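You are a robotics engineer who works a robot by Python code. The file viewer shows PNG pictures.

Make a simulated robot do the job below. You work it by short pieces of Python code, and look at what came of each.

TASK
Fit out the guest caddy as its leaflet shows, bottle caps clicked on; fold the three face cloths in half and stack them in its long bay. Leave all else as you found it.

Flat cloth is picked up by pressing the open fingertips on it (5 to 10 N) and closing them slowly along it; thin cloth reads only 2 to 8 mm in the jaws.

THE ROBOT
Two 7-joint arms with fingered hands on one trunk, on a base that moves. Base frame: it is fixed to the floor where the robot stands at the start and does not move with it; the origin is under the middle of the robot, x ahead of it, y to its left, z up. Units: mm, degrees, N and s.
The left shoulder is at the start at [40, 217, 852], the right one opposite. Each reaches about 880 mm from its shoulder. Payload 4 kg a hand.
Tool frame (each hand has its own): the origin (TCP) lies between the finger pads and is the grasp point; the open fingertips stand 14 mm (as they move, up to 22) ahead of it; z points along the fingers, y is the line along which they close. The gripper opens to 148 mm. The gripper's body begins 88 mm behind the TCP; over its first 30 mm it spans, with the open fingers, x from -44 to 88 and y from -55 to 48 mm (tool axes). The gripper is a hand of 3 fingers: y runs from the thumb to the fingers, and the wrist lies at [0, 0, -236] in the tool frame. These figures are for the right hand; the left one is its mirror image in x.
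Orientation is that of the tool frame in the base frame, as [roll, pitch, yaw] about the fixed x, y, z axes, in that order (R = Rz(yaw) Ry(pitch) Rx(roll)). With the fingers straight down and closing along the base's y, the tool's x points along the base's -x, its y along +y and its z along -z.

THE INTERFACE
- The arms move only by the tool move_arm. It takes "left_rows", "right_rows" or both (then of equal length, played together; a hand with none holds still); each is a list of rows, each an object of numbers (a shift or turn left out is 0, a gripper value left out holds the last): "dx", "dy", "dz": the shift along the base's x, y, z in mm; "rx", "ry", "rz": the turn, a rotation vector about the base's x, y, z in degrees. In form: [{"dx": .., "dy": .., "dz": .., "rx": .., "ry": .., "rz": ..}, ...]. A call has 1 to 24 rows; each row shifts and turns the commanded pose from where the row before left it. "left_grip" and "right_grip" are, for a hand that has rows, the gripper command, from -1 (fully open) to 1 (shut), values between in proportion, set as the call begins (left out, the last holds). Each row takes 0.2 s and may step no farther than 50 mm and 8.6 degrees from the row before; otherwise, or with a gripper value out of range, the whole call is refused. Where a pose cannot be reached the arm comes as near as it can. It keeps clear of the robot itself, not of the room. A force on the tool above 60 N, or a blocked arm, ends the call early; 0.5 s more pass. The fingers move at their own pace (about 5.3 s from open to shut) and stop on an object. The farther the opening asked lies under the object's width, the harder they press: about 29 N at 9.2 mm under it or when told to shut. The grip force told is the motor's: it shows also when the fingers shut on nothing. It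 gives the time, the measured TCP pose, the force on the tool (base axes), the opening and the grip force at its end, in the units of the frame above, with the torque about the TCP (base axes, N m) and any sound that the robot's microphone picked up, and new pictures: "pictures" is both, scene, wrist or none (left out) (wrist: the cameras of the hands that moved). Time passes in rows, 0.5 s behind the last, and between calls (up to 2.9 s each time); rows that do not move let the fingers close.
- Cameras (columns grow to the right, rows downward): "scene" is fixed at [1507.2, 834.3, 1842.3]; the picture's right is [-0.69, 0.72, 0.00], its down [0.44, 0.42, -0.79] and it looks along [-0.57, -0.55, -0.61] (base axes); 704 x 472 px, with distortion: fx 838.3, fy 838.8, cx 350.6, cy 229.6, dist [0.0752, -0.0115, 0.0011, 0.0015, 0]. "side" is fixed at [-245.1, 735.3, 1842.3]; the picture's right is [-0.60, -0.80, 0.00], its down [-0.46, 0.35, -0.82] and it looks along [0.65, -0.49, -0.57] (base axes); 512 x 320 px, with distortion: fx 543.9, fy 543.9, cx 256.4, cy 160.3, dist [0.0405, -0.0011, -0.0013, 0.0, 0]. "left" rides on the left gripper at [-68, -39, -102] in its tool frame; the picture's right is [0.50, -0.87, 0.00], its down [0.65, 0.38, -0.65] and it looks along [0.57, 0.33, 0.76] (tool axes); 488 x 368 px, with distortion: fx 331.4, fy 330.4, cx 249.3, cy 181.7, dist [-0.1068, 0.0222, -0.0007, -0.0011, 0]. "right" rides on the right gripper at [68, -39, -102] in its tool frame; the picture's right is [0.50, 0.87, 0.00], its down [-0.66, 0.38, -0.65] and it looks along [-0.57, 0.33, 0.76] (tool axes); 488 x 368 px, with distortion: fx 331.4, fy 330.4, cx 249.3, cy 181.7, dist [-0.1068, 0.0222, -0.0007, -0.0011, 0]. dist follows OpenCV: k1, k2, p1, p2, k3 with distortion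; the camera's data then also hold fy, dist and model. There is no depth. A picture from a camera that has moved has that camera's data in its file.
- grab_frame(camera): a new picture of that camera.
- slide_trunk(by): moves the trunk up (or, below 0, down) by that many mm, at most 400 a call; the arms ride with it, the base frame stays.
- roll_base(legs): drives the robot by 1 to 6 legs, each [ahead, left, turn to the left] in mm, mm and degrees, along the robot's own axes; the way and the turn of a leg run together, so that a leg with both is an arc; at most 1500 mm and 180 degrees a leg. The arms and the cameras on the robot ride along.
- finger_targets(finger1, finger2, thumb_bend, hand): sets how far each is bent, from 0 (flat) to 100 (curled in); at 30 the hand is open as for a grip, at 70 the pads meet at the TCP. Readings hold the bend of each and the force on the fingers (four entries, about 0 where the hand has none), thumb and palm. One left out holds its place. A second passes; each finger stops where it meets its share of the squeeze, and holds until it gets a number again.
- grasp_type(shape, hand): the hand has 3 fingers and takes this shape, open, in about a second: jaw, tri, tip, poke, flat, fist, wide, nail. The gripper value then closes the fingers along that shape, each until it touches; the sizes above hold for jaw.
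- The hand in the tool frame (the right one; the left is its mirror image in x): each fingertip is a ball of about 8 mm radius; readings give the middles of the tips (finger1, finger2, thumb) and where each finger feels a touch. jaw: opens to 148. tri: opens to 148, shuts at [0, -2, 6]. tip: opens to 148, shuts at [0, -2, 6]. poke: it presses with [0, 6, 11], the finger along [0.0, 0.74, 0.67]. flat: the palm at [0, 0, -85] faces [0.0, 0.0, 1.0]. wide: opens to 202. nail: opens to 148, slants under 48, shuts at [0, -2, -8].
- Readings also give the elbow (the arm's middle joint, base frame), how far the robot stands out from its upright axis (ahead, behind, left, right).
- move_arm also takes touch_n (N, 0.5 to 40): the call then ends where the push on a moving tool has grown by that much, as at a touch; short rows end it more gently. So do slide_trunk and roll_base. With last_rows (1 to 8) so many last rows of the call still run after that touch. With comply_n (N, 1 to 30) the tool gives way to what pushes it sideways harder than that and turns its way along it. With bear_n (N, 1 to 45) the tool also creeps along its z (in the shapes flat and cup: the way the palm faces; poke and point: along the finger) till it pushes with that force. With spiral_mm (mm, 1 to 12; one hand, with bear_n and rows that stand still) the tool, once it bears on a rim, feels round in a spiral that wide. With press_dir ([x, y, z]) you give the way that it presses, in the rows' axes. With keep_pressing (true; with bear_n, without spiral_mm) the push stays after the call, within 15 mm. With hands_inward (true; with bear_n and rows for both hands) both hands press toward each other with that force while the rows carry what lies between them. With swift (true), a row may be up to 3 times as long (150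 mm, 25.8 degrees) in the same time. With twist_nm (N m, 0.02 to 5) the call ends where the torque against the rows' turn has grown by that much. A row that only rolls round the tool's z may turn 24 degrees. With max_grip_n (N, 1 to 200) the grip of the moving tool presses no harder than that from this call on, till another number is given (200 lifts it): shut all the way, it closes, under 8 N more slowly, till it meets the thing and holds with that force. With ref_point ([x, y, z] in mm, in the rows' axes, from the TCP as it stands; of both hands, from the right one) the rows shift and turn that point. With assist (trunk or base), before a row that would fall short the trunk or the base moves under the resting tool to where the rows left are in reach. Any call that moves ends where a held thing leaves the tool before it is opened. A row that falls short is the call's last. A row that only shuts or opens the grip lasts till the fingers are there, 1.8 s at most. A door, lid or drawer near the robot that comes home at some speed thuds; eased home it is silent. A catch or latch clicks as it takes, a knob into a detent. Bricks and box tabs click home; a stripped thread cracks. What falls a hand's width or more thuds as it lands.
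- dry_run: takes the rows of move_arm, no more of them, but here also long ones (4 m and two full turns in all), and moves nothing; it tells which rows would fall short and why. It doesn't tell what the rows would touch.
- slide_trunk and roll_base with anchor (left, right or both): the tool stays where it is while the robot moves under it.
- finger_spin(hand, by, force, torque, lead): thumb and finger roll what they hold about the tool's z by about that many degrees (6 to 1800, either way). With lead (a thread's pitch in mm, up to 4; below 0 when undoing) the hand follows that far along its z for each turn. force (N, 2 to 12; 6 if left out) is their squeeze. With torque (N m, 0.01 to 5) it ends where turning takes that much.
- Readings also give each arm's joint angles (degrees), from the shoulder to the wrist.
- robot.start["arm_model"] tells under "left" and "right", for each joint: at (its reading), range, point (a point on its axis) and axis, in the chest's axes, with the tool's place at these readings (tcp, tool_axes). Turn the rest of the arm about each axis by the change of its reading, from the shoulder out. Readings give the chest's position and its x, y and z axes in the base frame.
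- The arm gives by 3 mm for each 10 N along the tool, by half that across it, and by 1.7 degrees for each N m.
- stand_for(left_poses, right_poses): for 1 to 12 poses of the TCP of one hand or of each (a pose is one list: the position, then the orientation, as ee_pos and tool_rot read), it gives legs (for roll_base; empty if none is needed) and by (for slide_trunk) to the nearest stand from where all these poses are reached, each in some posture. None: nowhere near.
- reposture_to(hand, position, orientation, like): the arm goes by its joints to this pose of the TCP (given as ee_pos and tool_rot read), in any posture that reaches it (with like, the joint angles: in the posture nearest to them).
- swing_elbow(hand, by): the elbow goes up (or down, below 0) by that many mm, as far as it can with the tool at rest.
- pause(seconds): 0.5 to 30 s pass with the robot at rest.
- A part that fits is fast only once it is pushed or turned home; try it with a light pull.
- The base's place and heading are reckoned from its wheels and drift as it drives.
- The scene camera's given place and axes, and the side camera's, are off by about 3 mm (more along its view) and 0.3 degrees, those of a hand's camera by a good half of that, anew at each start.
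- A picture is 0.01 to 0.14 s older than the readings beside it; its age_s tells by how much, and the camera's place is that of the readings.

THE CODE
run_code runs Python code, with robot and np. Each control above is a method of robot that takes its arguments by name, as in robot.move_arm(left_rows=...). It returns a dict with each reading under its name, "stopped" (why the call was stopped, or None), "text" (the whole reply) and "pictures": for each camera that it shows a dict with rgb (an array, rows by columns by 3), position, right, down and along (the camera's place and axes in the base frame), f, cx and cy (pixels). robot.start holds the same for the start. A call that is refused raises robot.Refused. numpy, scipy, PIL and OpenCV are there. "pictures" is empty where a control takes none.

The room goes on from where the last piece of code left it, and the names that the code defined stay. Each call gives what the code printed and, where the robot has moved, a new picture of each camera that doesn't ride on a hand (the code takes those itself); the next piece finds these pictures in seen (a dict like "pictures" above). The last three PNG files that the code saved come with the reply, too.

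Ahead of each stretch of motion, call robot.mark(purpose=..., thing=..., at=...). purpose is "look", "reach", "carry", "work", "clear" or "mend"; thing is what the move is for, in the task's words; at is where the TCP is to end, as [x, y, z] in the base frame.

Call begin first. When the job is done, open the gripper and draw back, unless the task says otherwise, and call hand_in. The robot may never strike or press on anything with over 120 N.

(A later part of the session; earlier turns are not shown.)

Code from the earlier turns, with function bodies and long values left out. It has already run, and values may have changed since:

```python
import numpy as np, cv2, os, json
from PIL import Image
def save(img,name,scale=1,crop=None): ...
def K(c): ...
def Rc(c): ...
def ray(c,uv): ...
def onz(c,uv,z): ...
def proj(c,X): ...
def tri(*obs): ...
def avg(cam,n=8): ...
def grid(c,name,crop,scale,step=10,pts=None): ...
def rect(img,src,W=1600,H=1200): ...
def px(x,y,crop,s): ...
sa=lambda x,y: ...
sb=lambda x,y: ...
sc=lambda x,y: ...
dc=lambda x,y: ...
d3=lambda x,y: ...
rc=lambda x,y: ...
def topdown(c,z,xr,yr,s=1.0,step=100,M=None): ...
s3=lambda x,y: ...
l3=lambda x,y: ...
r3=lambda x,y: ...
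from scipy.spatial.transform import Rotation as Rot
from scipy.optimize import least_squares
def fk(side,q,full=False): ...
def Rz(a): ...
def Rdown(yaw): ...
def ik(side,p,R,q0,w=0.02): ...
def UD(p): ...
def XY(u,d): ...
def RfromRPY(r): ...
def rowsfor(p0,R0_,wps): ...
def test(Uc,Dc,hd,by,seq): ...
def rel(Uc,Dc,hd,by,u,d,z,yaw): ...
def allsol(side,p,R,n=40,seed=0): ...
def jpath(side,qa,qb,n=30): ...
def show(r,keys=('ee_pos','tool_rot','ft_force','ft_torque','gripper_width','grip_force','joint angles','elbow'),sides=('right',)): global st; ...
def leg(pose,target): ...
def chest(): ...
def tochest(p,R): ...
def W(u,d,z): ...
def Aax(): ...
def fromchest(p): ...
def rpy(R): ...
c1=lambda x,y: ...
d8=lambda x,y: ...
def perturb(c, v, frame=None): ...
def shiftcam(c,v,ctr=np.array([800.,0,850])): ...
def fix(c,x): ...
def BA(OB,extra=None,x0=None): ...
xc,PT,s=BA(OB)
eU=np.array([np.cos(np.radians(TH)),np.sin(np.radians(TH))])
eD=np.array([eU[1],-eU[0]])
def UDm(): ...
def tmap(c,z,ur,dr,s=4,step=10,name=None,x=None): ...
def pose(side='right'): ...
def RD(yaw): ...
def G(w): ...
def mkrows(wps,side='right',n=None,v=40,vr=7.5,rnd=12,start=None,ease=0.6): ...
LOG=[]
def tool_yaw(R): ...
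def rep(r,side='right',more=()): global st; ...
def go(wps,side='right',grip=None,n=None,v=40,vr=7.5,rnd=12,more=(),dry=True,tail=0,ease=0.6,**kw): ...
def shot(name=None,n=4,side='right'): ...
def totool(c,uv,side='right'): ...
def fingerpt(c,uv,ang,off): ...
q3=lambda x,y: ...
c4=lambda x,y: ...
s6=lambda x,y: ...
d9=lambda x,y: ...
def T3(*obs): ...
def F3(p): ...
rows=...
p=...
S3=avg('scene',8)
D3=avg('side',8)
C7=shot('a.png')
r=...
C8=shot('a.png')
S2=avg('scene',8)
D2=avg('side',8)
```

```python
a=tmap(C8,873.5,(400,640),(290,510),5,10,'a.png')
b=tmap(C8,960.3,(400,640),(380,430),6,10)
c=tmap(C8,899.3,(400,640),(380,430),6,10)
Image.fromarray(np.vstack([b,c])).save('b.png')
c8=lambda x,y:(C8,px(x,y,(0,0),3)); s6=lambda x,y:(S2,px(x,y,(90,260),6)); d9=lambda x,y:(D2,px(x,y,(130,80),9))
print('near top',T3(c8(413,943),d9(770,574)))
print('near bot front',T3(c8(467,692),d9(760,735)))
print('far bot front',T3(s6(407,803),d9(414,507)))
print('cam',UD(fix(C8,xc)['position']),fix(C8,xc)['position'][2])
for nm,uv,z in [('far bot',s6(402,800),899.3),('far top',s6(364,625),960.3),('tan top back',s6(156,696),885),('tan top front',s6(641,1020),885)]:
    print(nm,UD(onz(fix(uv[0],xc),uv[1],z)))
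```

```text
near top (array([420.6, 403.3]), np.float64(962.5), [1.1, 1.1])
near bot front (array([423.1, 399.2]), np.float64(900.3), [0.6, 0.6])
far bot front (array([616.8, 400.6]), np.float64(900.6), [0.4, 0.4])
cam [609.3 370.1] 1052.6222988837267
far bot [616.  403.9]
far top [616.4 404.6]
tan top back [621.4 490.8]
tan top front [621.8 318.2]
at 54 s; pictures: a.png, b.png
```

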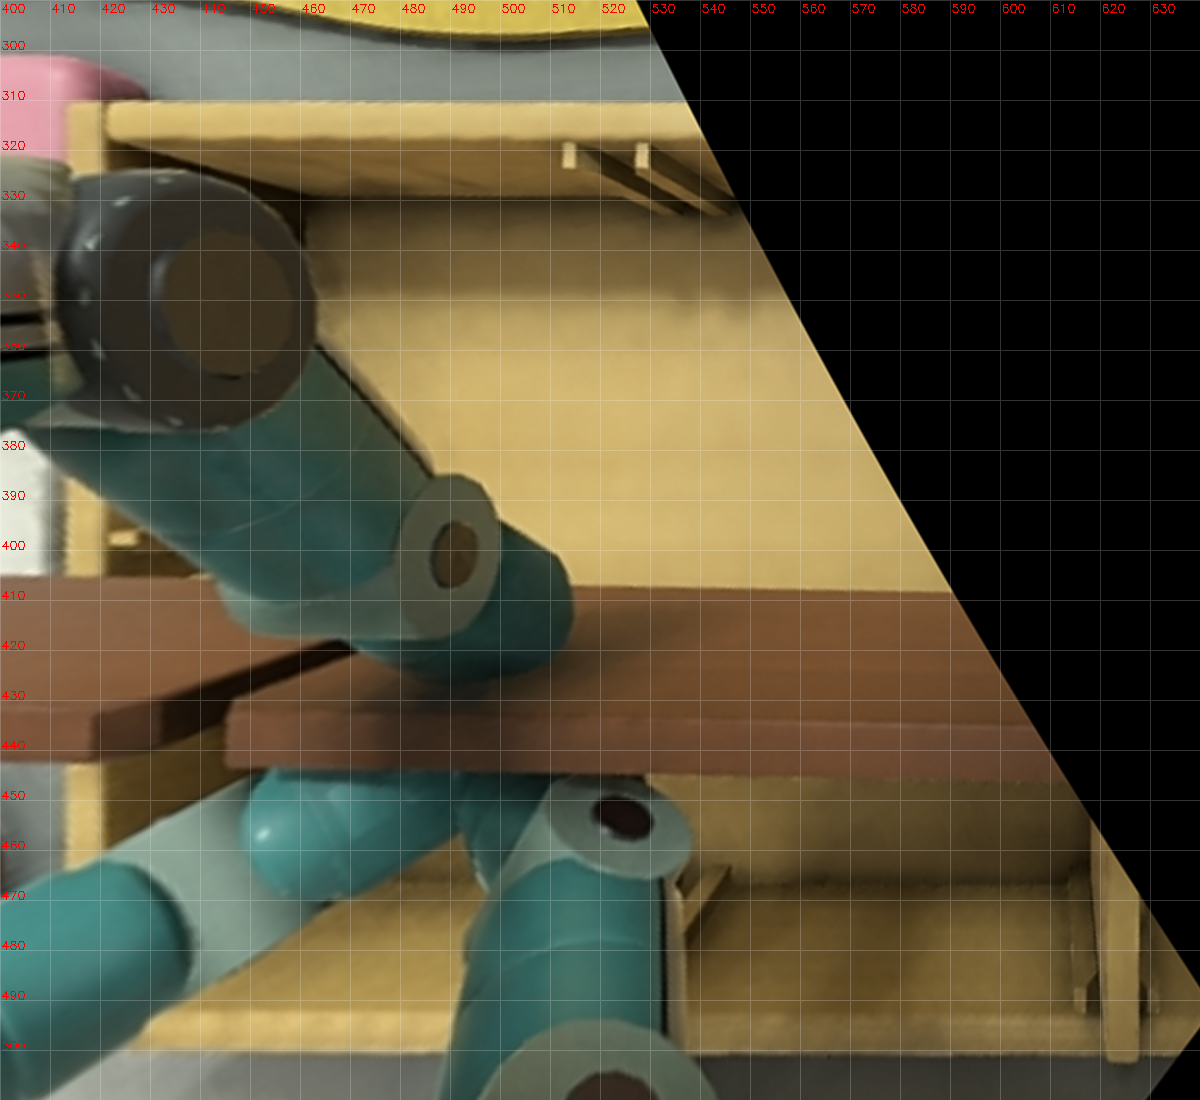

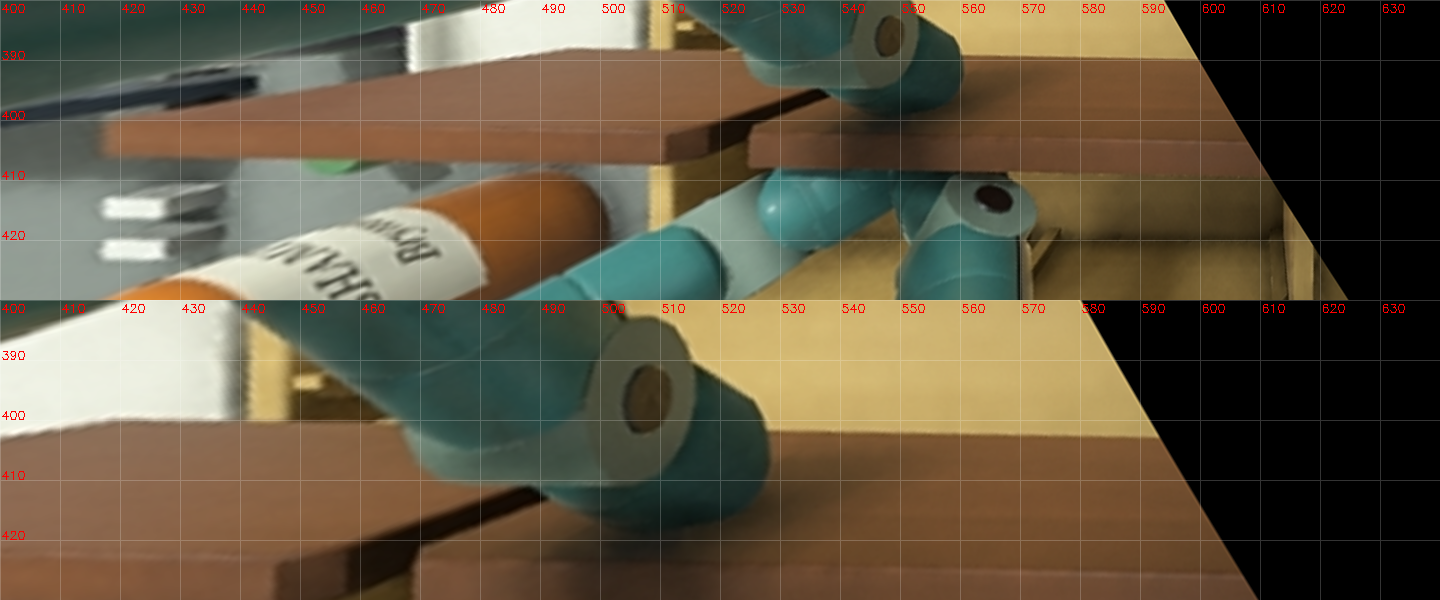

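```python
def tilt(R,aU=0,aD=0):
    """lean the tool's z (pointing down) toward +U by aU and toward +D by aD degrees"""
    ax=np.cross([0,0,-1],np.r_[aU*eU+aD*eD,0]); return Rot.from_rotvec(np.radians(ax)).as_matrix()@R
robot.mark(purpose='work',thing='brown divider',at=F3(W(543.6,408.9,875)))
p0,R0_=pose()
rows=rowsfor(p0,R0_,[(W(543.2,408.7,946),tilt(RD(180.0),0.2)),(W(543.6,408.9,941),tilt(RD(180.25),0.3))])+[dict(dz=-5.)]*12+[dict(dz=-2.5)]*4
r=rep(robot.move_arm(right_rows=rows,touch_n=6),more=('fingertips',))
C9=shot('a.png')
S2=avg('scene',6);S2['id']='S';D2=avg('side',6);D2['id']='D'
grid(S2,'b.png',(90,280,330,472),6)
grid(D2,'c.png',(130,100,290,210),9)
```

```text
t 58.3 stopped: stopped in row 18 (right hand): the force on the tool changed by as much as was asked; the commanded pose now lies on the row's line, as far along as the tool got
  right UDz [544.3 408.5] 875.9 yaw -179.8 zaxis(U,D) [ 0.6 -0. ] F [-0.5, 0.1, 1.9] T [-0.05, -0.02, 0.03] w 4.0 gf 28.9 q [82.1, 5.4, 81.6, 88.8, -38.4, -123.0, 19.3]
     fingertips [[4.8, 3.0, 6.0], [-4.9, 2.5, 5.1], [0.0, -12.5, 4.4]]
   right_touch : [None, None, [0.9, -8.0, 4.5]]
   right joints allow a turn about the tool's z of : [170.0, -230.0]
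   stopped in row 18 (right hand) : the force on the tool changed by as much as was asked; the commanded pose now lies on the row's line, as far along as the tool got
at 58 s; pictures: scene, side, a.png, b.png, c.png
```

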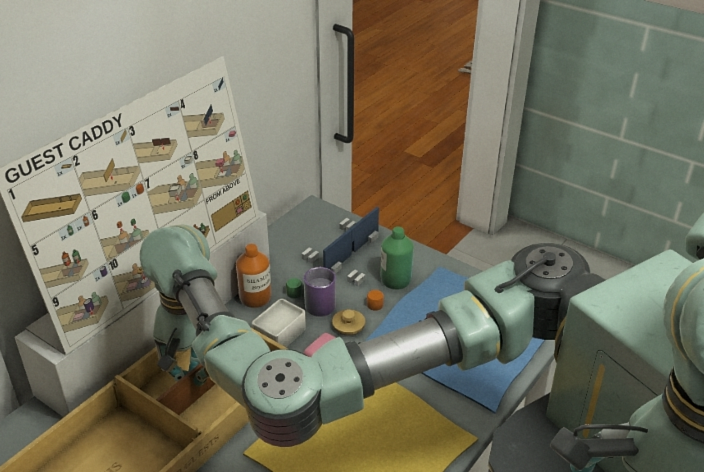

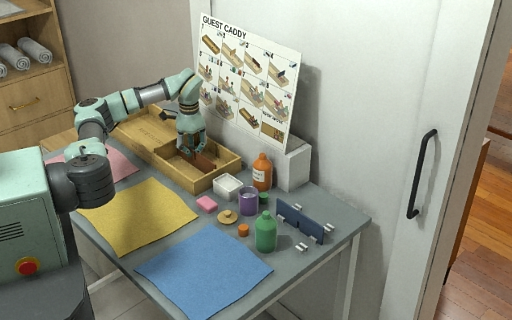

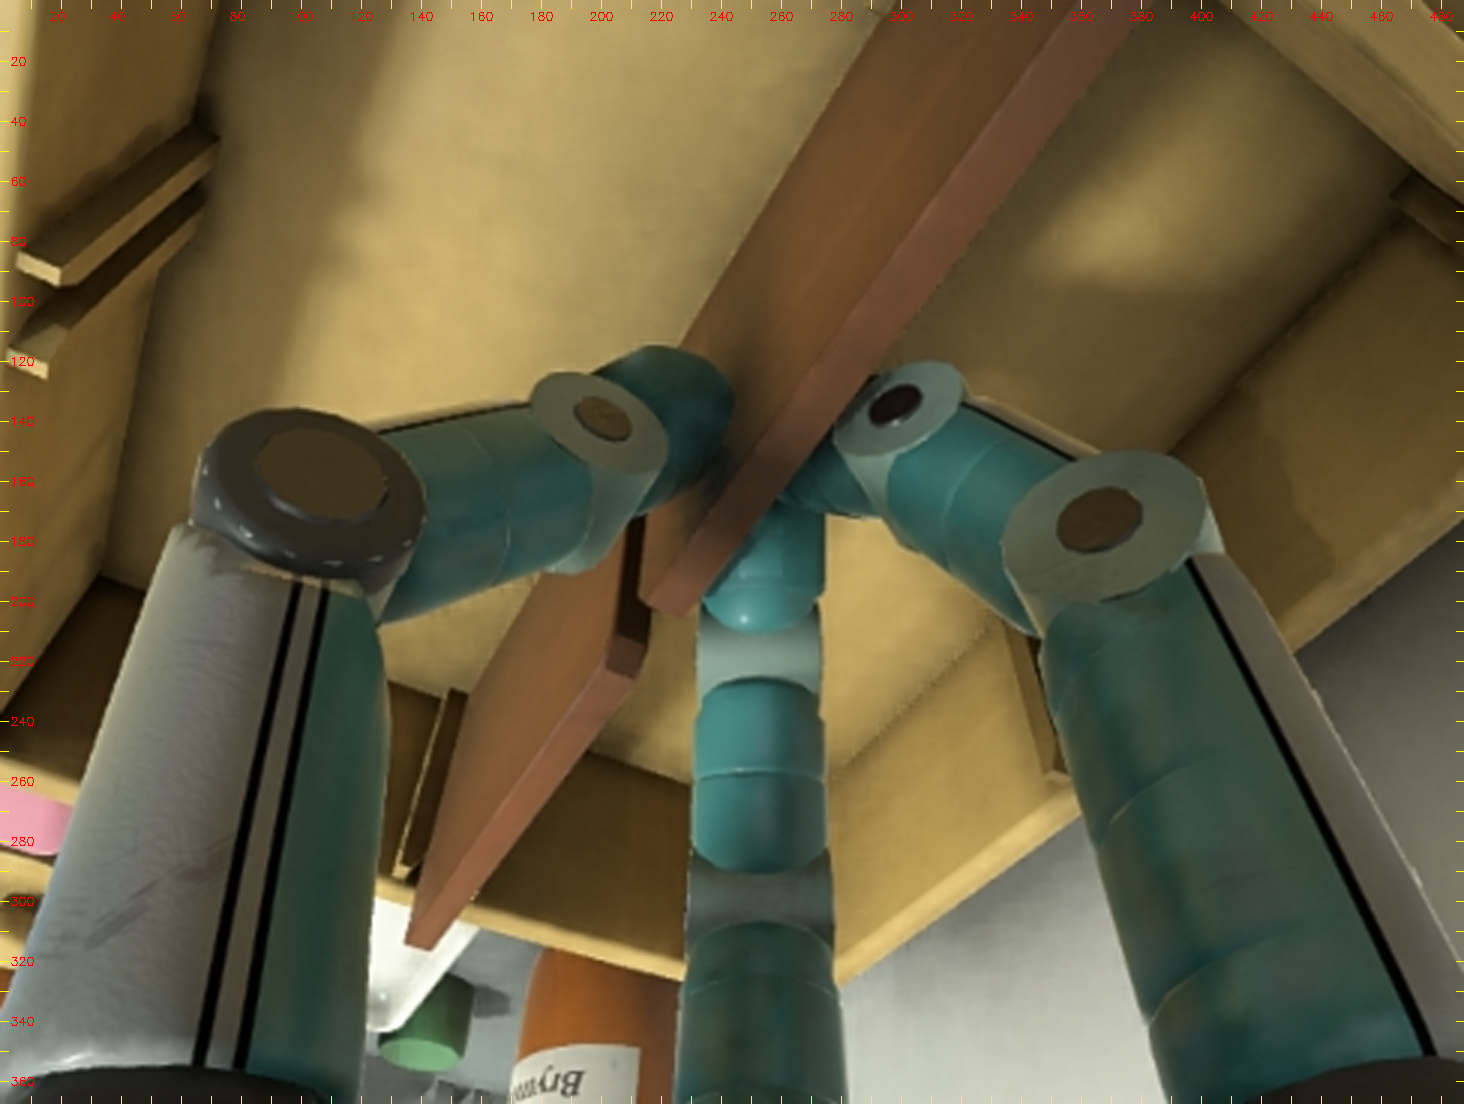

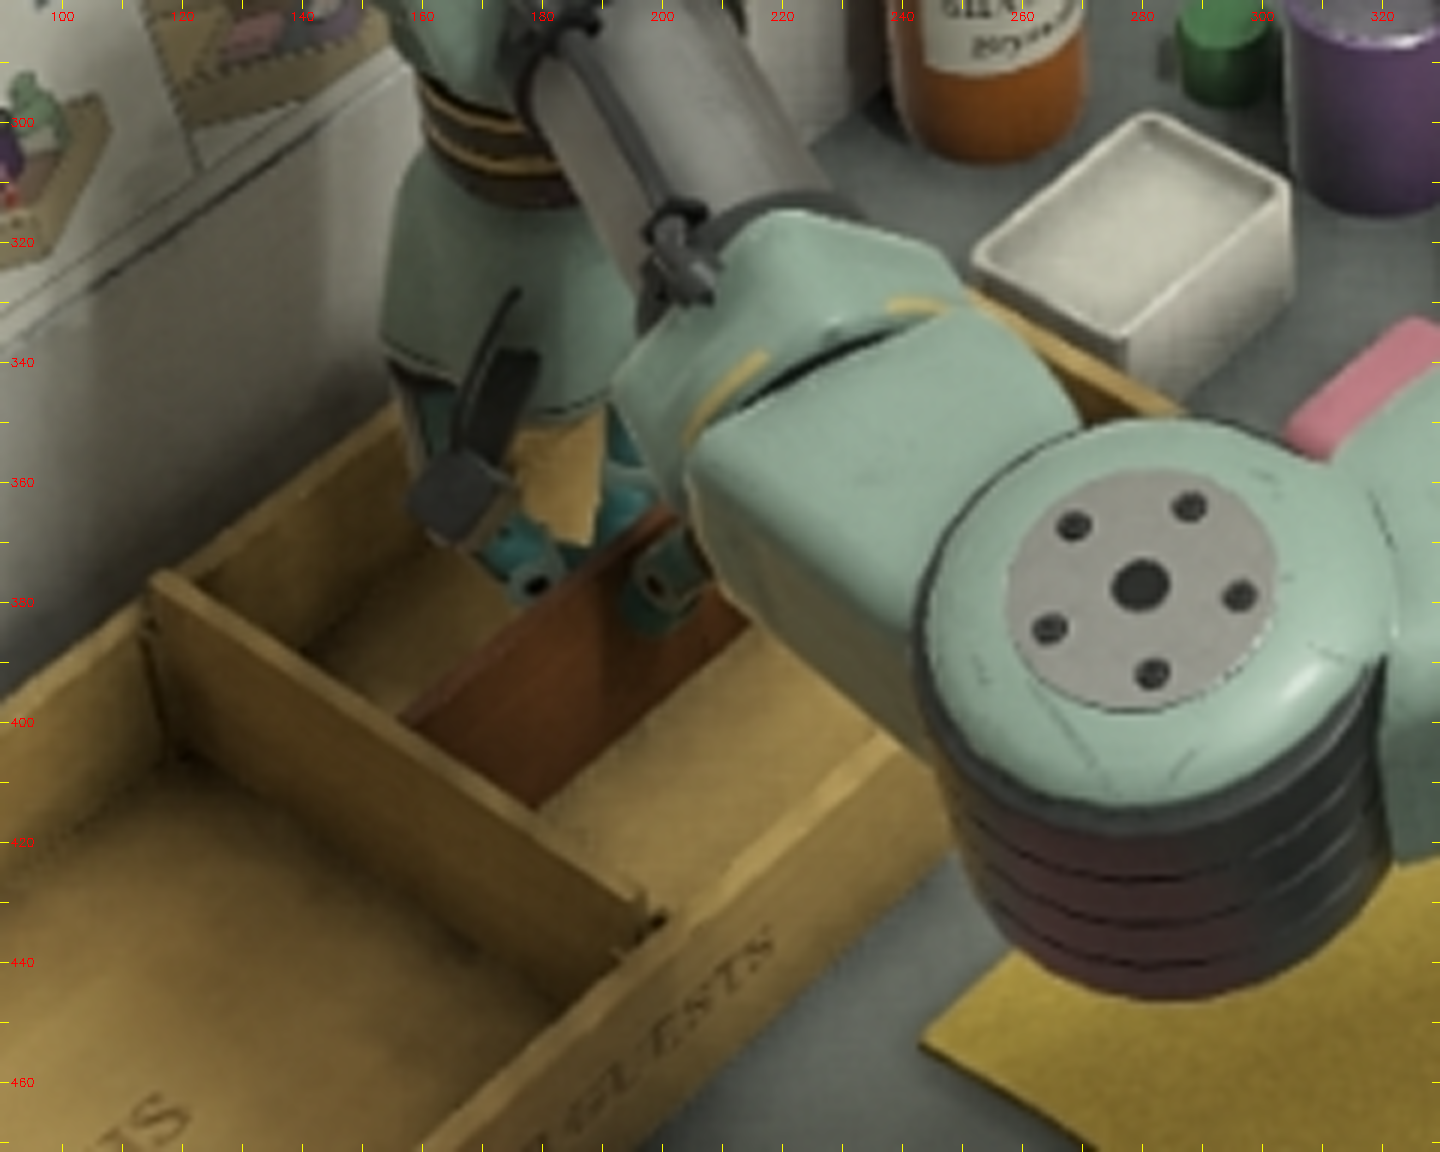

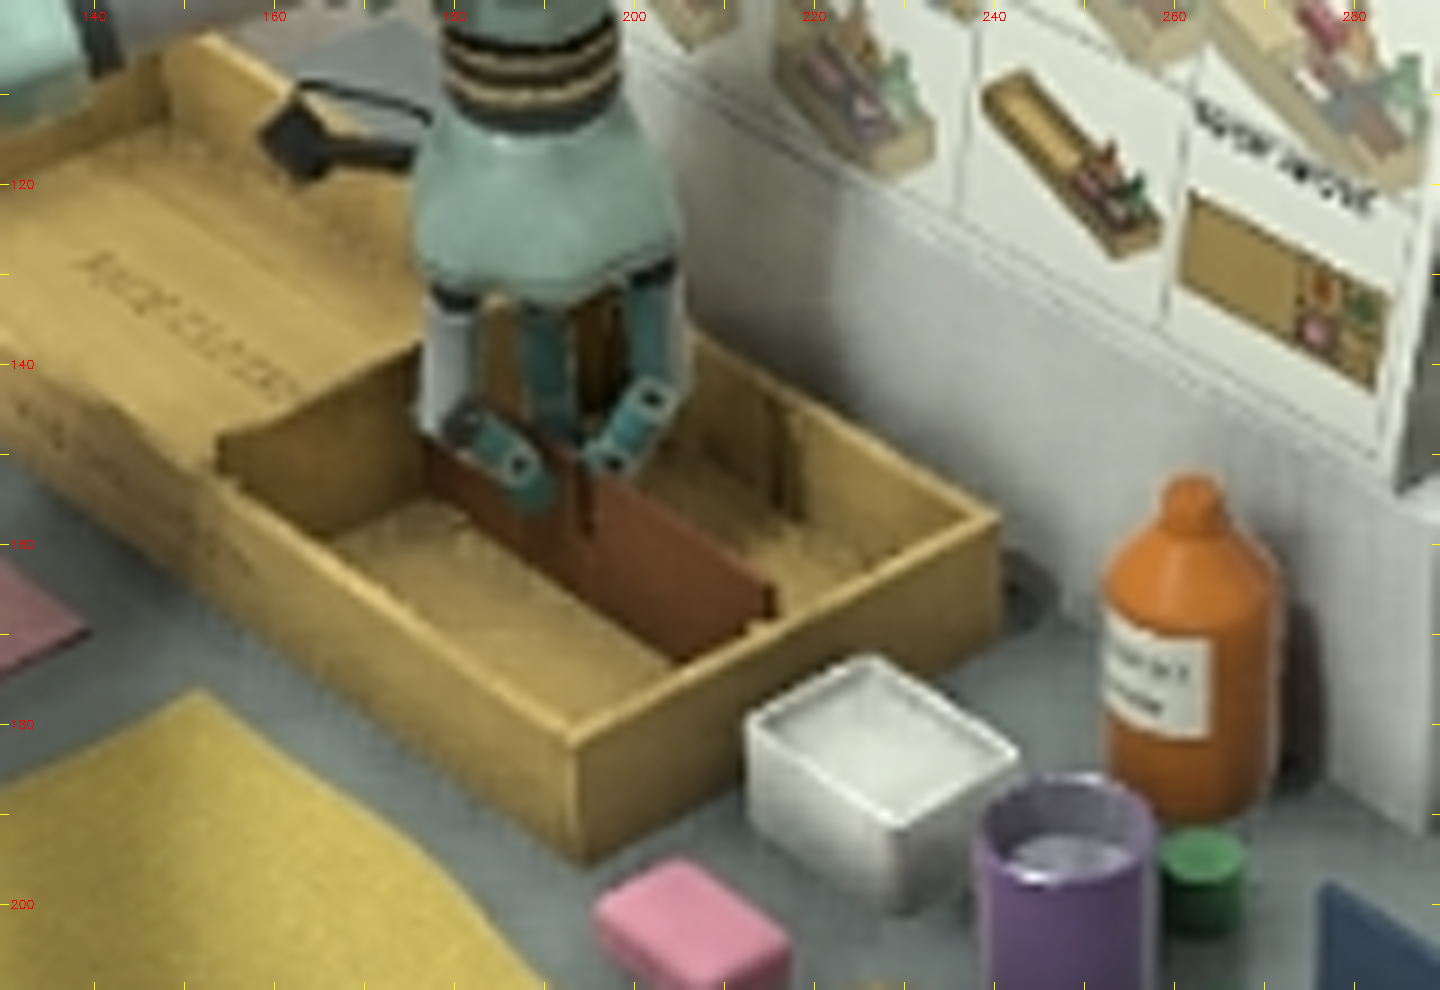

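```python
robot.mark(purpose='clear',thing='brown divider',at=F3(W(544,408,960)))
rep(robot.move_arm(right_rows=[{'dz':0}],right_grip=G(34)))
robot.mark(purpose='reach',thing='blue divider',at=F3(W(148.5,432.5,872.5)))
r=go([(W(544.3,408.5,935),RD(180)),(W(490,408,975),RD(180)),(W(230,415,975),RD(180)),(W(148.5,432.7,955),RD(180)),(W(148.5,432.7,906),RD(180))],n=20,rnd=14,more=('elbow',))
C10=shot('a.png')
tmap(C10,880.7,(-10,210),(370,500),6,10,'b.png');
```

```text
t 59.6 stopped: None
  right UDz [544.4 408.5] 875.0 yaw -179.8 zaxis(U,D) [ 0.6 -0. ] F [-0.1, 0.4, 0.6] T [-0.06, 0.0, 0.01] w 32.8 gf 0.0 q [82.0, 5.4, 81.7, 88.8, -38.4, -122.9, 19.3]
   left_mean force : [-0.41, -0.06, 0.03]
   right_mean force : [-0.16, 0.0, 1.33]
   right joints allow a turn about the tool's z of : [170.0, -230.0]
t 64.2 stopped: None
  right UDz [147.6 432.9] 906.9 yaw -179.9 zaxis(U,D) [-0.2 -0.2] F [0.1, 0.4, 0.8] T [-0.05, 0.03, 0.02] w 33.2 gf 0.1 q [77.4, 51.0, 85.3, 90.3, -33.9, -131.8, -22.3]
     elbow [863.0, 126.0, 1079.0]
   right joints allow a turn about the tool's z of : [210.0, -180.0]
at 64 s; pictures: scene, side, a.png, b.png
```

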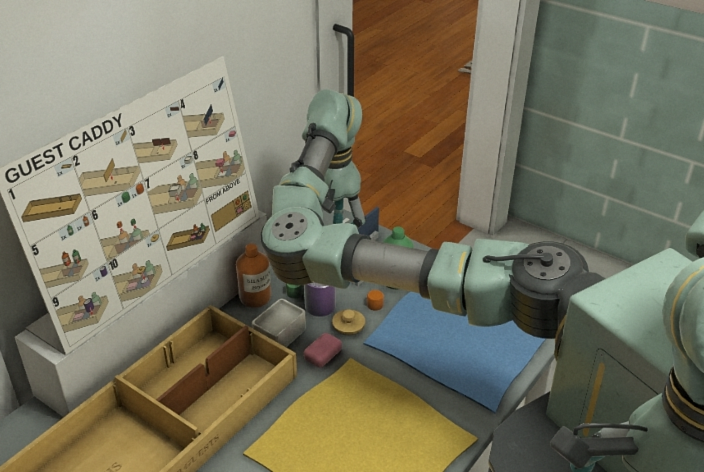

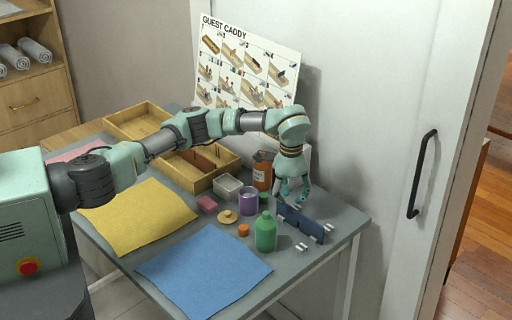

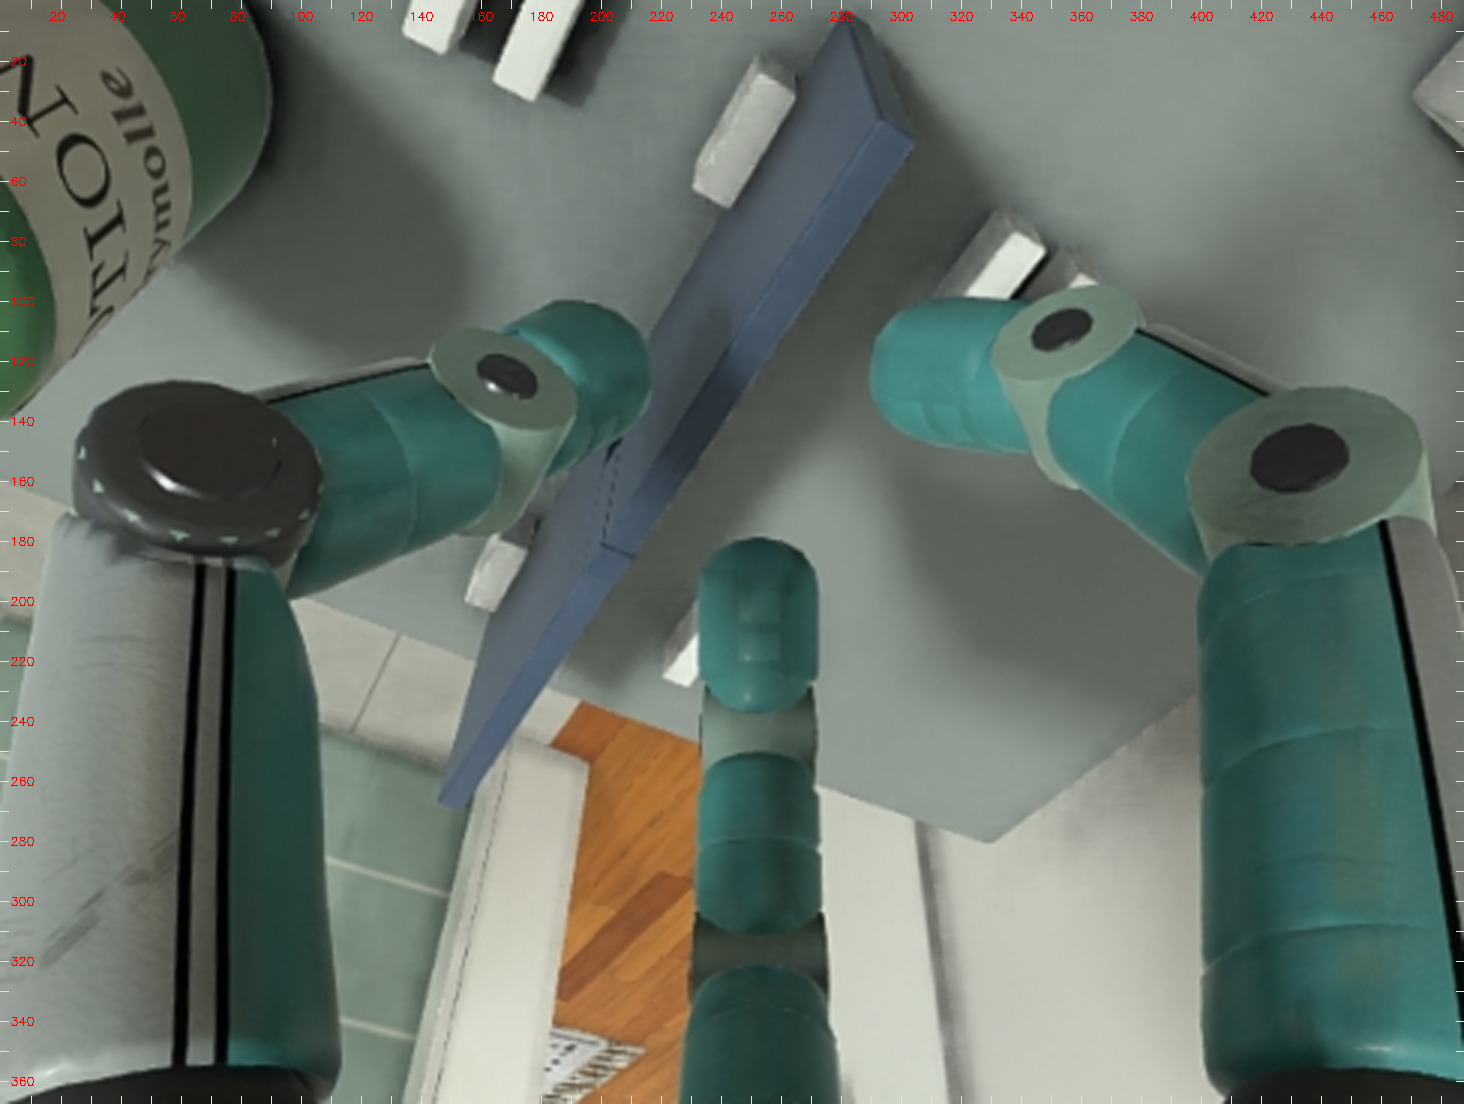

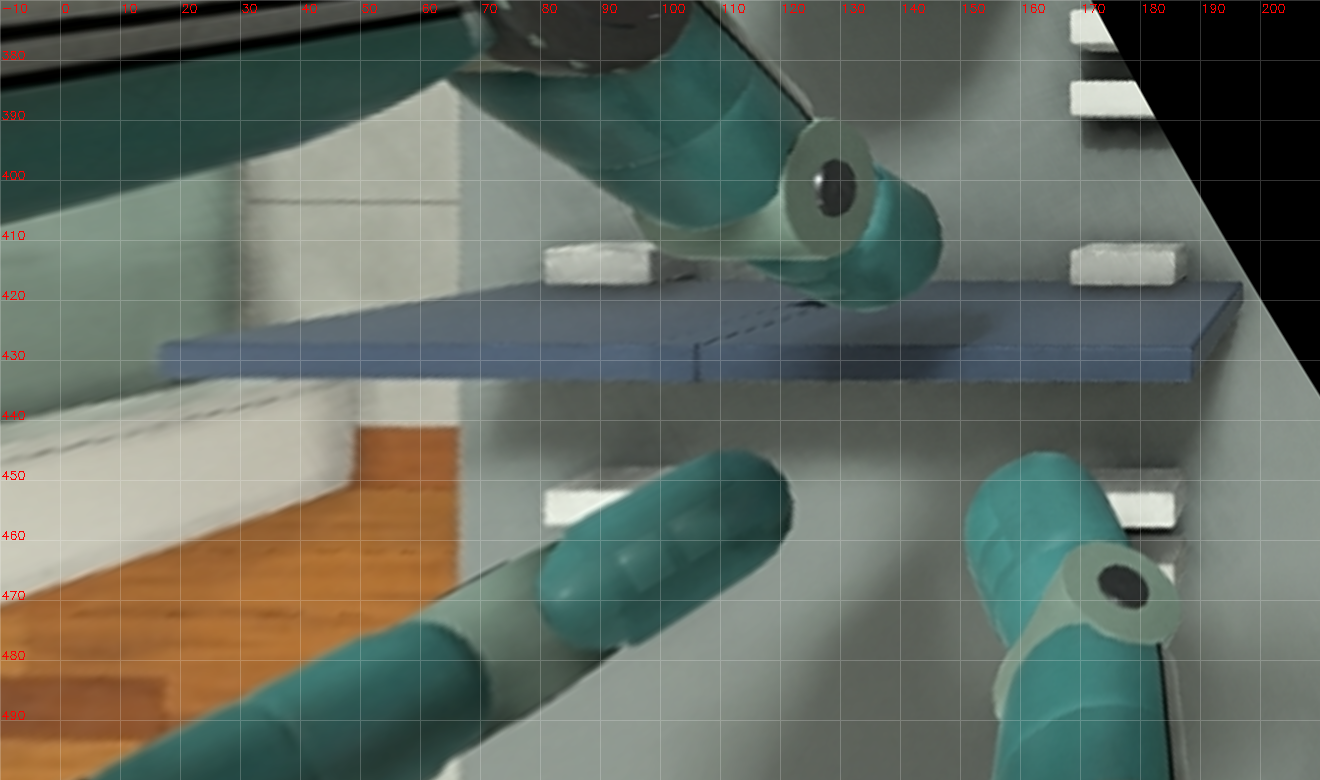

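```python
r=go([(W(148.3,433.6,872.3),RD(180))],n=8,touch_n=5)
assert r['stopped'] is None
r=rep(robot.move_arm(right_rows=[{'dz':0}]*1,right_grip=1),more=('fingertips','finger forces'))
C11=shot()
robot.mark(purpose='carry',thing='blue divider',at=F3(W(523.6,358.5,877)))
assert 2<r['right_gripper_width']<10
r=go([(W(148.5,433.6,945),RD(180)),(W(170,415,1005),RD(185)),(W(380,370,1005),RD(235)),(W(523.6,358.5,990),RD(270)),(W(523.6,358.5,955),RD(270))],n=24,rnd=12,more=('fingertips','elbow'))
C12=shot('a.png')
S2=avg('scene',8);S2['id']='S';D2=avg('side',8);D2['id']='D'
grid(S2,'b.png',(90,260,330,472),6)
grid(D2,'c.png',(130,80,290,210),9)
```

```text
t 66.3 stopped: None
  right UDz [149.1 433.7] 871.8 yaw -179.8 zaxis(U,D) [ 0.1 -0. ] F [-0.1, 0.4, 0.7] T [-0.05, -0.02, 0.01] w 33.2 gf 0.1 q [72.7, 49.9, 91.4, 90.5, -33.0, -127.8, -24.2]
   right joints allow a turn about the tool's z of : [210.0, -180.0]
t 68.3 stopped: None
  right UDz [148.8 433.6] 871.7 yaw -179.8 zaxis(U,D) [ 0.1 -0. ] F [0.0, 0.4, 0.5] T [-0.06, 0.01, 0.0] w 7.6 gf 29.5 q [72.6, 49.9, 91.4, 90.5, -32.9, -127.8, -24.2]
     fingertips [[4.8, 4.0, 4.6], [-5.8, 3.9, 4.1], [-0.7, -12.1, 4.7]]
     finger forces [0.0, 0.1, 0.1, 0.0, 26.4, 0.0]
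   left_mean force : [-0.11, -0.12, 0.04]
   right_mean force : [-0.09, 0.41, 0.64]
   right_touch : [None, None, [-0.3, -7.7, 5.3]]
   right joints allow a turn about the tool's z of : [210.0, -180.0]
t 74.1 stopped: None
  right UDz [524.2 359.1] 955.0 yaw -90.0 zaxis(U,D) [0.2 0.2] F [0.2, 0.3, -0.3] T [-0.03, 0.03, 0.01] w 7.6 gf 28.7 q [86.2, 1.3, 71.4, 101.6, -35.4, -140.1, -68.3]
     fingertips [[4.8, 4.0, 4.6], [-5.8, 3.9, 4.1], [-0.7, -12.1, 4.7]]
     elbow [1080.0, 350.0, 1103.0]
   right_touch : [None, None, [0.3, -8.4, 4.8]]
   right joints allow a turn about the tool's z of : [260.0, -120.0]
at 74 s; pictures: scene, side, a.png, b.png, c.png
```

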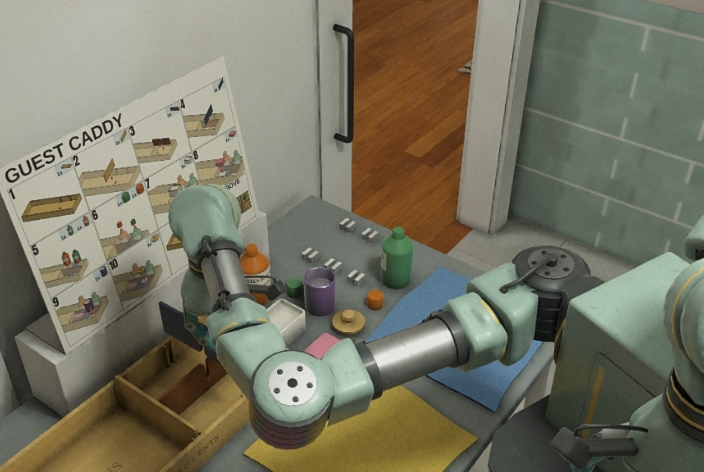

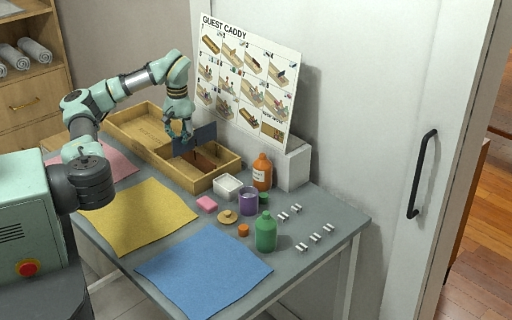

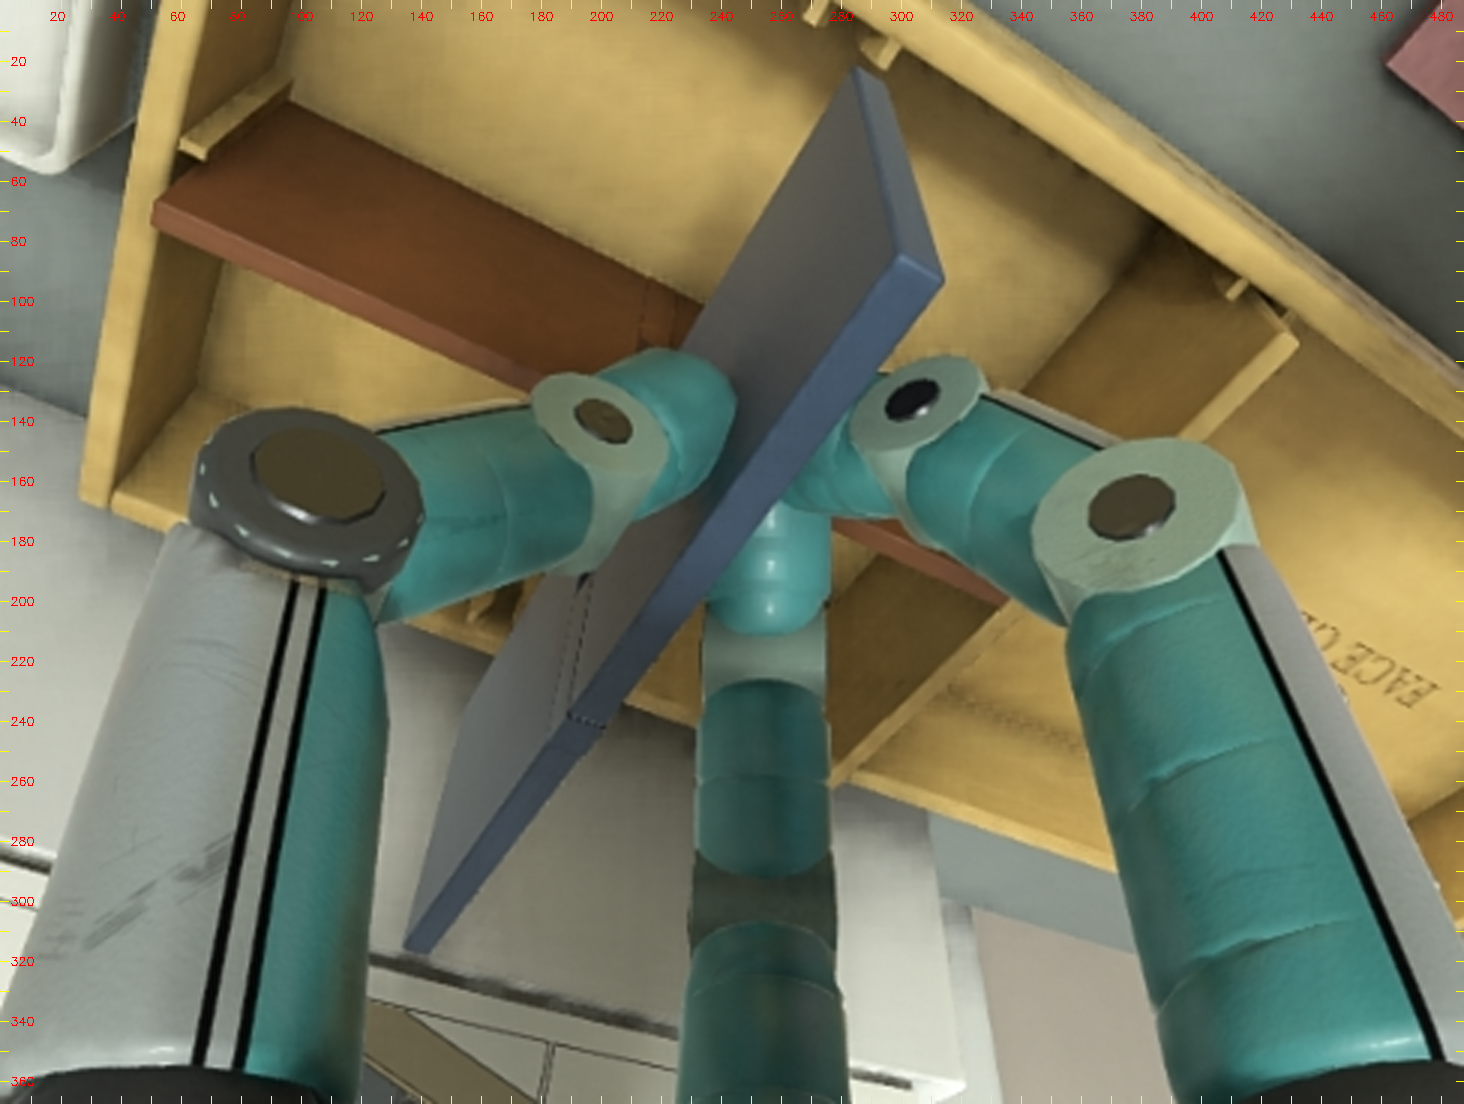

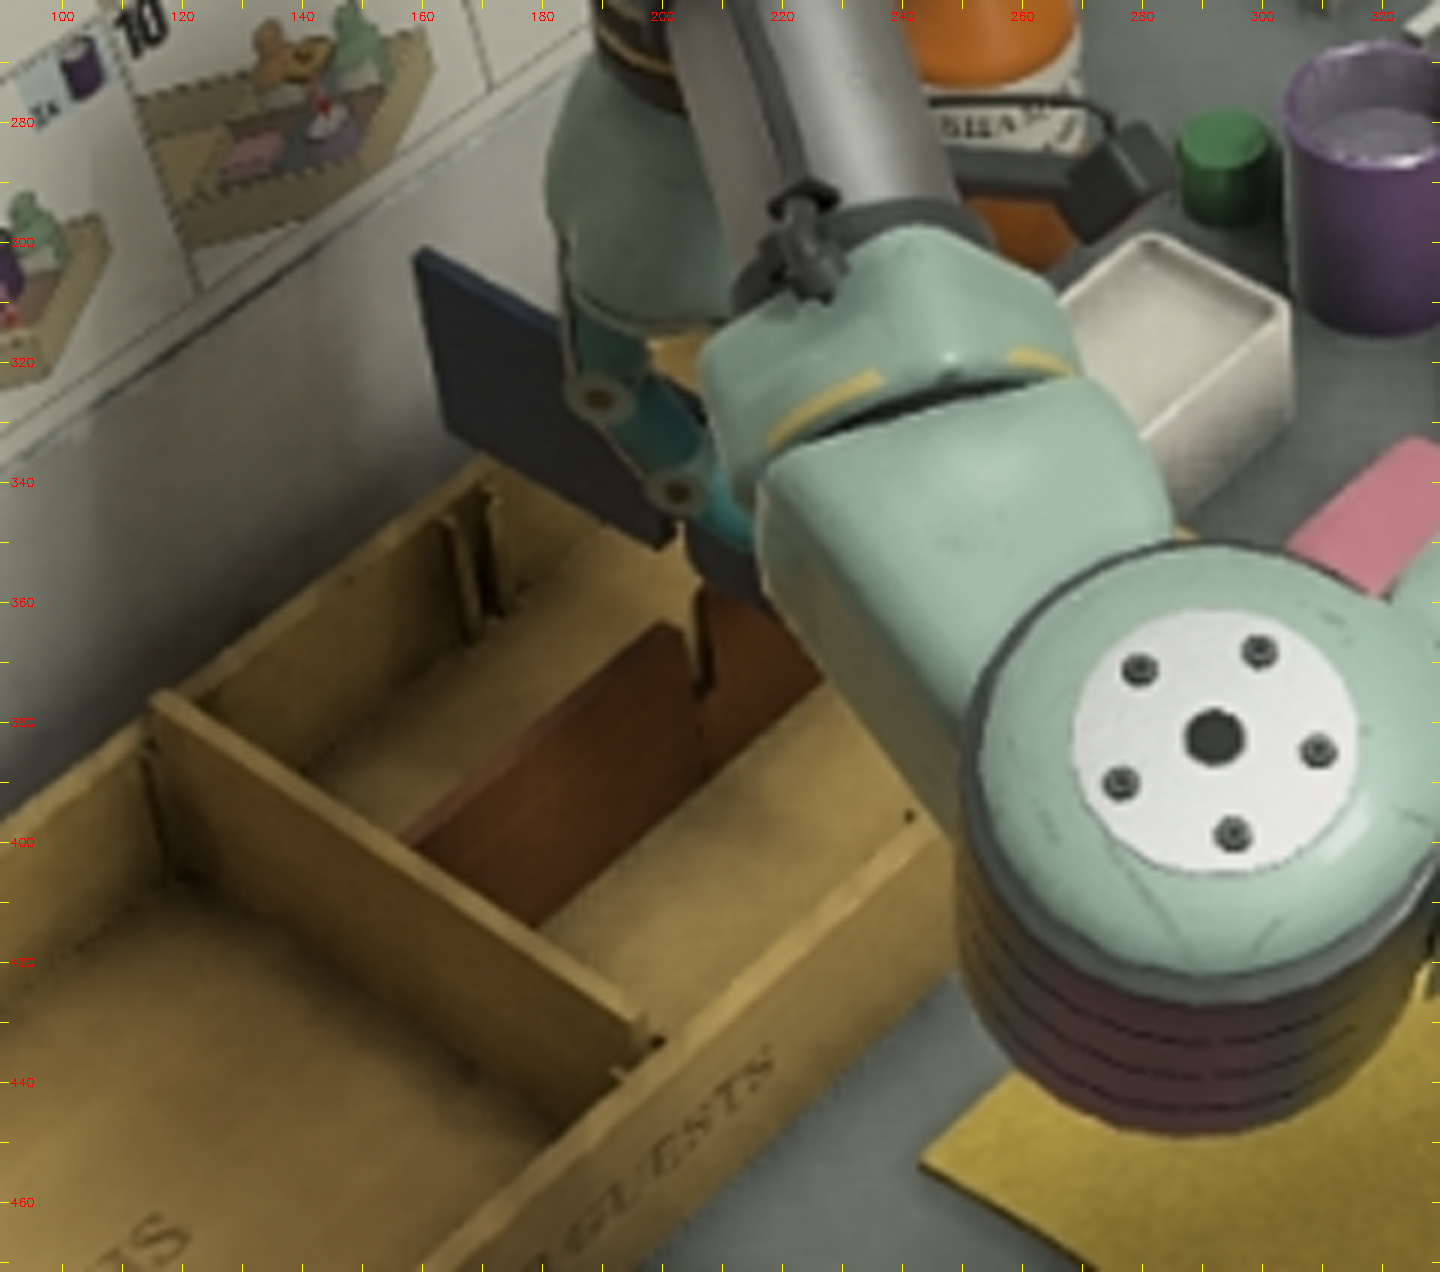

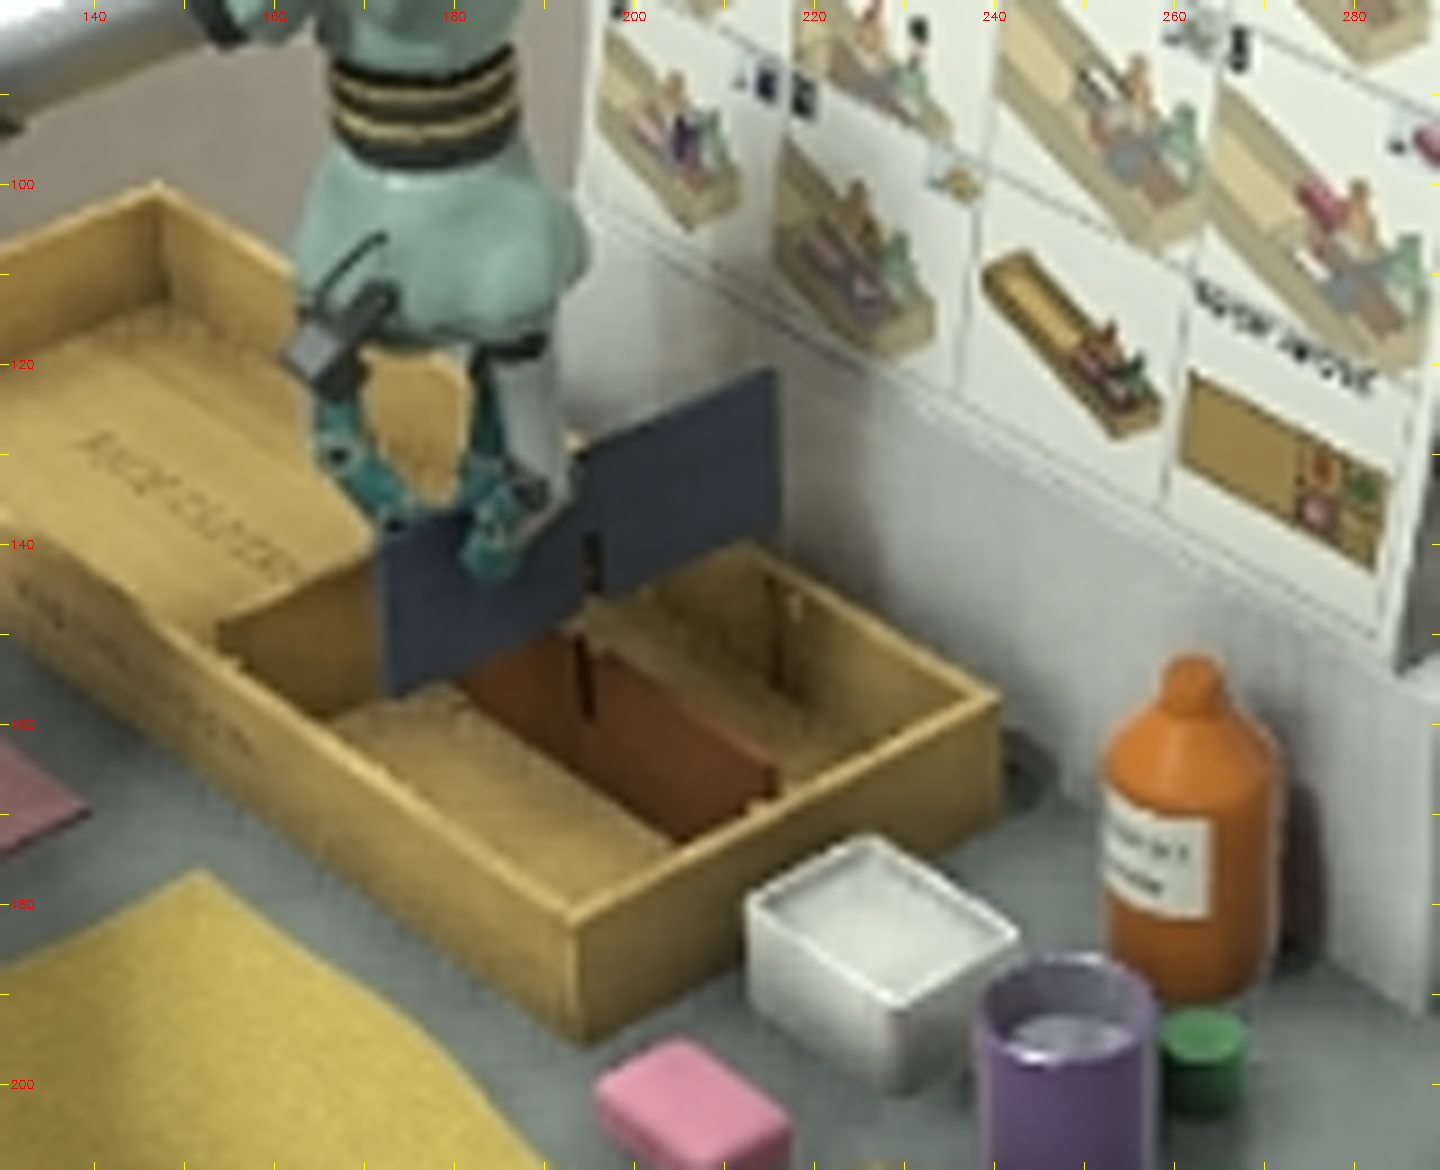

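```python
c12=lambda x,y:(C12,px(x,y,(0,0),3))
L_,Hh,Tk=171.5,61,6
obs=[((-1,-1,1),c12(901,255)),((1,-1,1),c12(943,279)),((-1,-1,-1),c12(857,67)),((1,-1,-1),c12(882,81)),((-1,1,1),c12(403,946)),((1,1,1),c12(425,953)),((-1,1,-1),c12(456,689))]
s6=lambda x,y:(S2,px(x,y,(90,260),6)); d9=lambda x,y:(D2,px(x,y,(130,80),9))
obs2=[((0,1,1),s6(421,252)),((1,1,-1),s6(447,433)),((0,1,1),d9(774,370)),((-1,-1,-1),d9(393,698))]
def plate(v,s):
    q=Rot.from_rotvec(np.radians(v[3:6])).apply(np.array(s)*[Tk/2,L_/2,Hh/2])+v[:3]; return W(*q)
for ob in (obs,obs+obs2):
    f=lambda v:np.concatenate([proj(fix(c,xc),plate(v,s))[0]-uv for s,(c,uv) in ob])
    s=least_squares(f,[520,405,933,0,0,0]); v=s.x; print(v.round(2),np.abs(s.fun).max().round(2))
    print('  bottom ends',[(UD(plate(v,(0,k,-1))),plate(v,(0,k,-1))[2].round(1)) for k in(-1,1)])
tmap(C12,872.8,(400,640),(290,510),6,10,'a.png');
```

```text
[ 5.1984e+02  4.0487e+02  9.3403e+02 -1.8300e+00  6.6000e-01  5.0000e-02] 4.88
  bottom ends [(array([519.6, 318.2]), np.float64(906.3)), (array([519.4, 489.6]), np.float64(900.8))]
[ 5.1975e+02  4.0478e+02  9.3416e+02 -1.8900e+00  6.4000e-01  7.0000e-02] 4.78
  bottom ends [(array([519.5, 318.1]), np.float64(906.5)), (array([519.3, 489.5]), np.float64(900.8))]
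at 74 s; pictures: a.png
```

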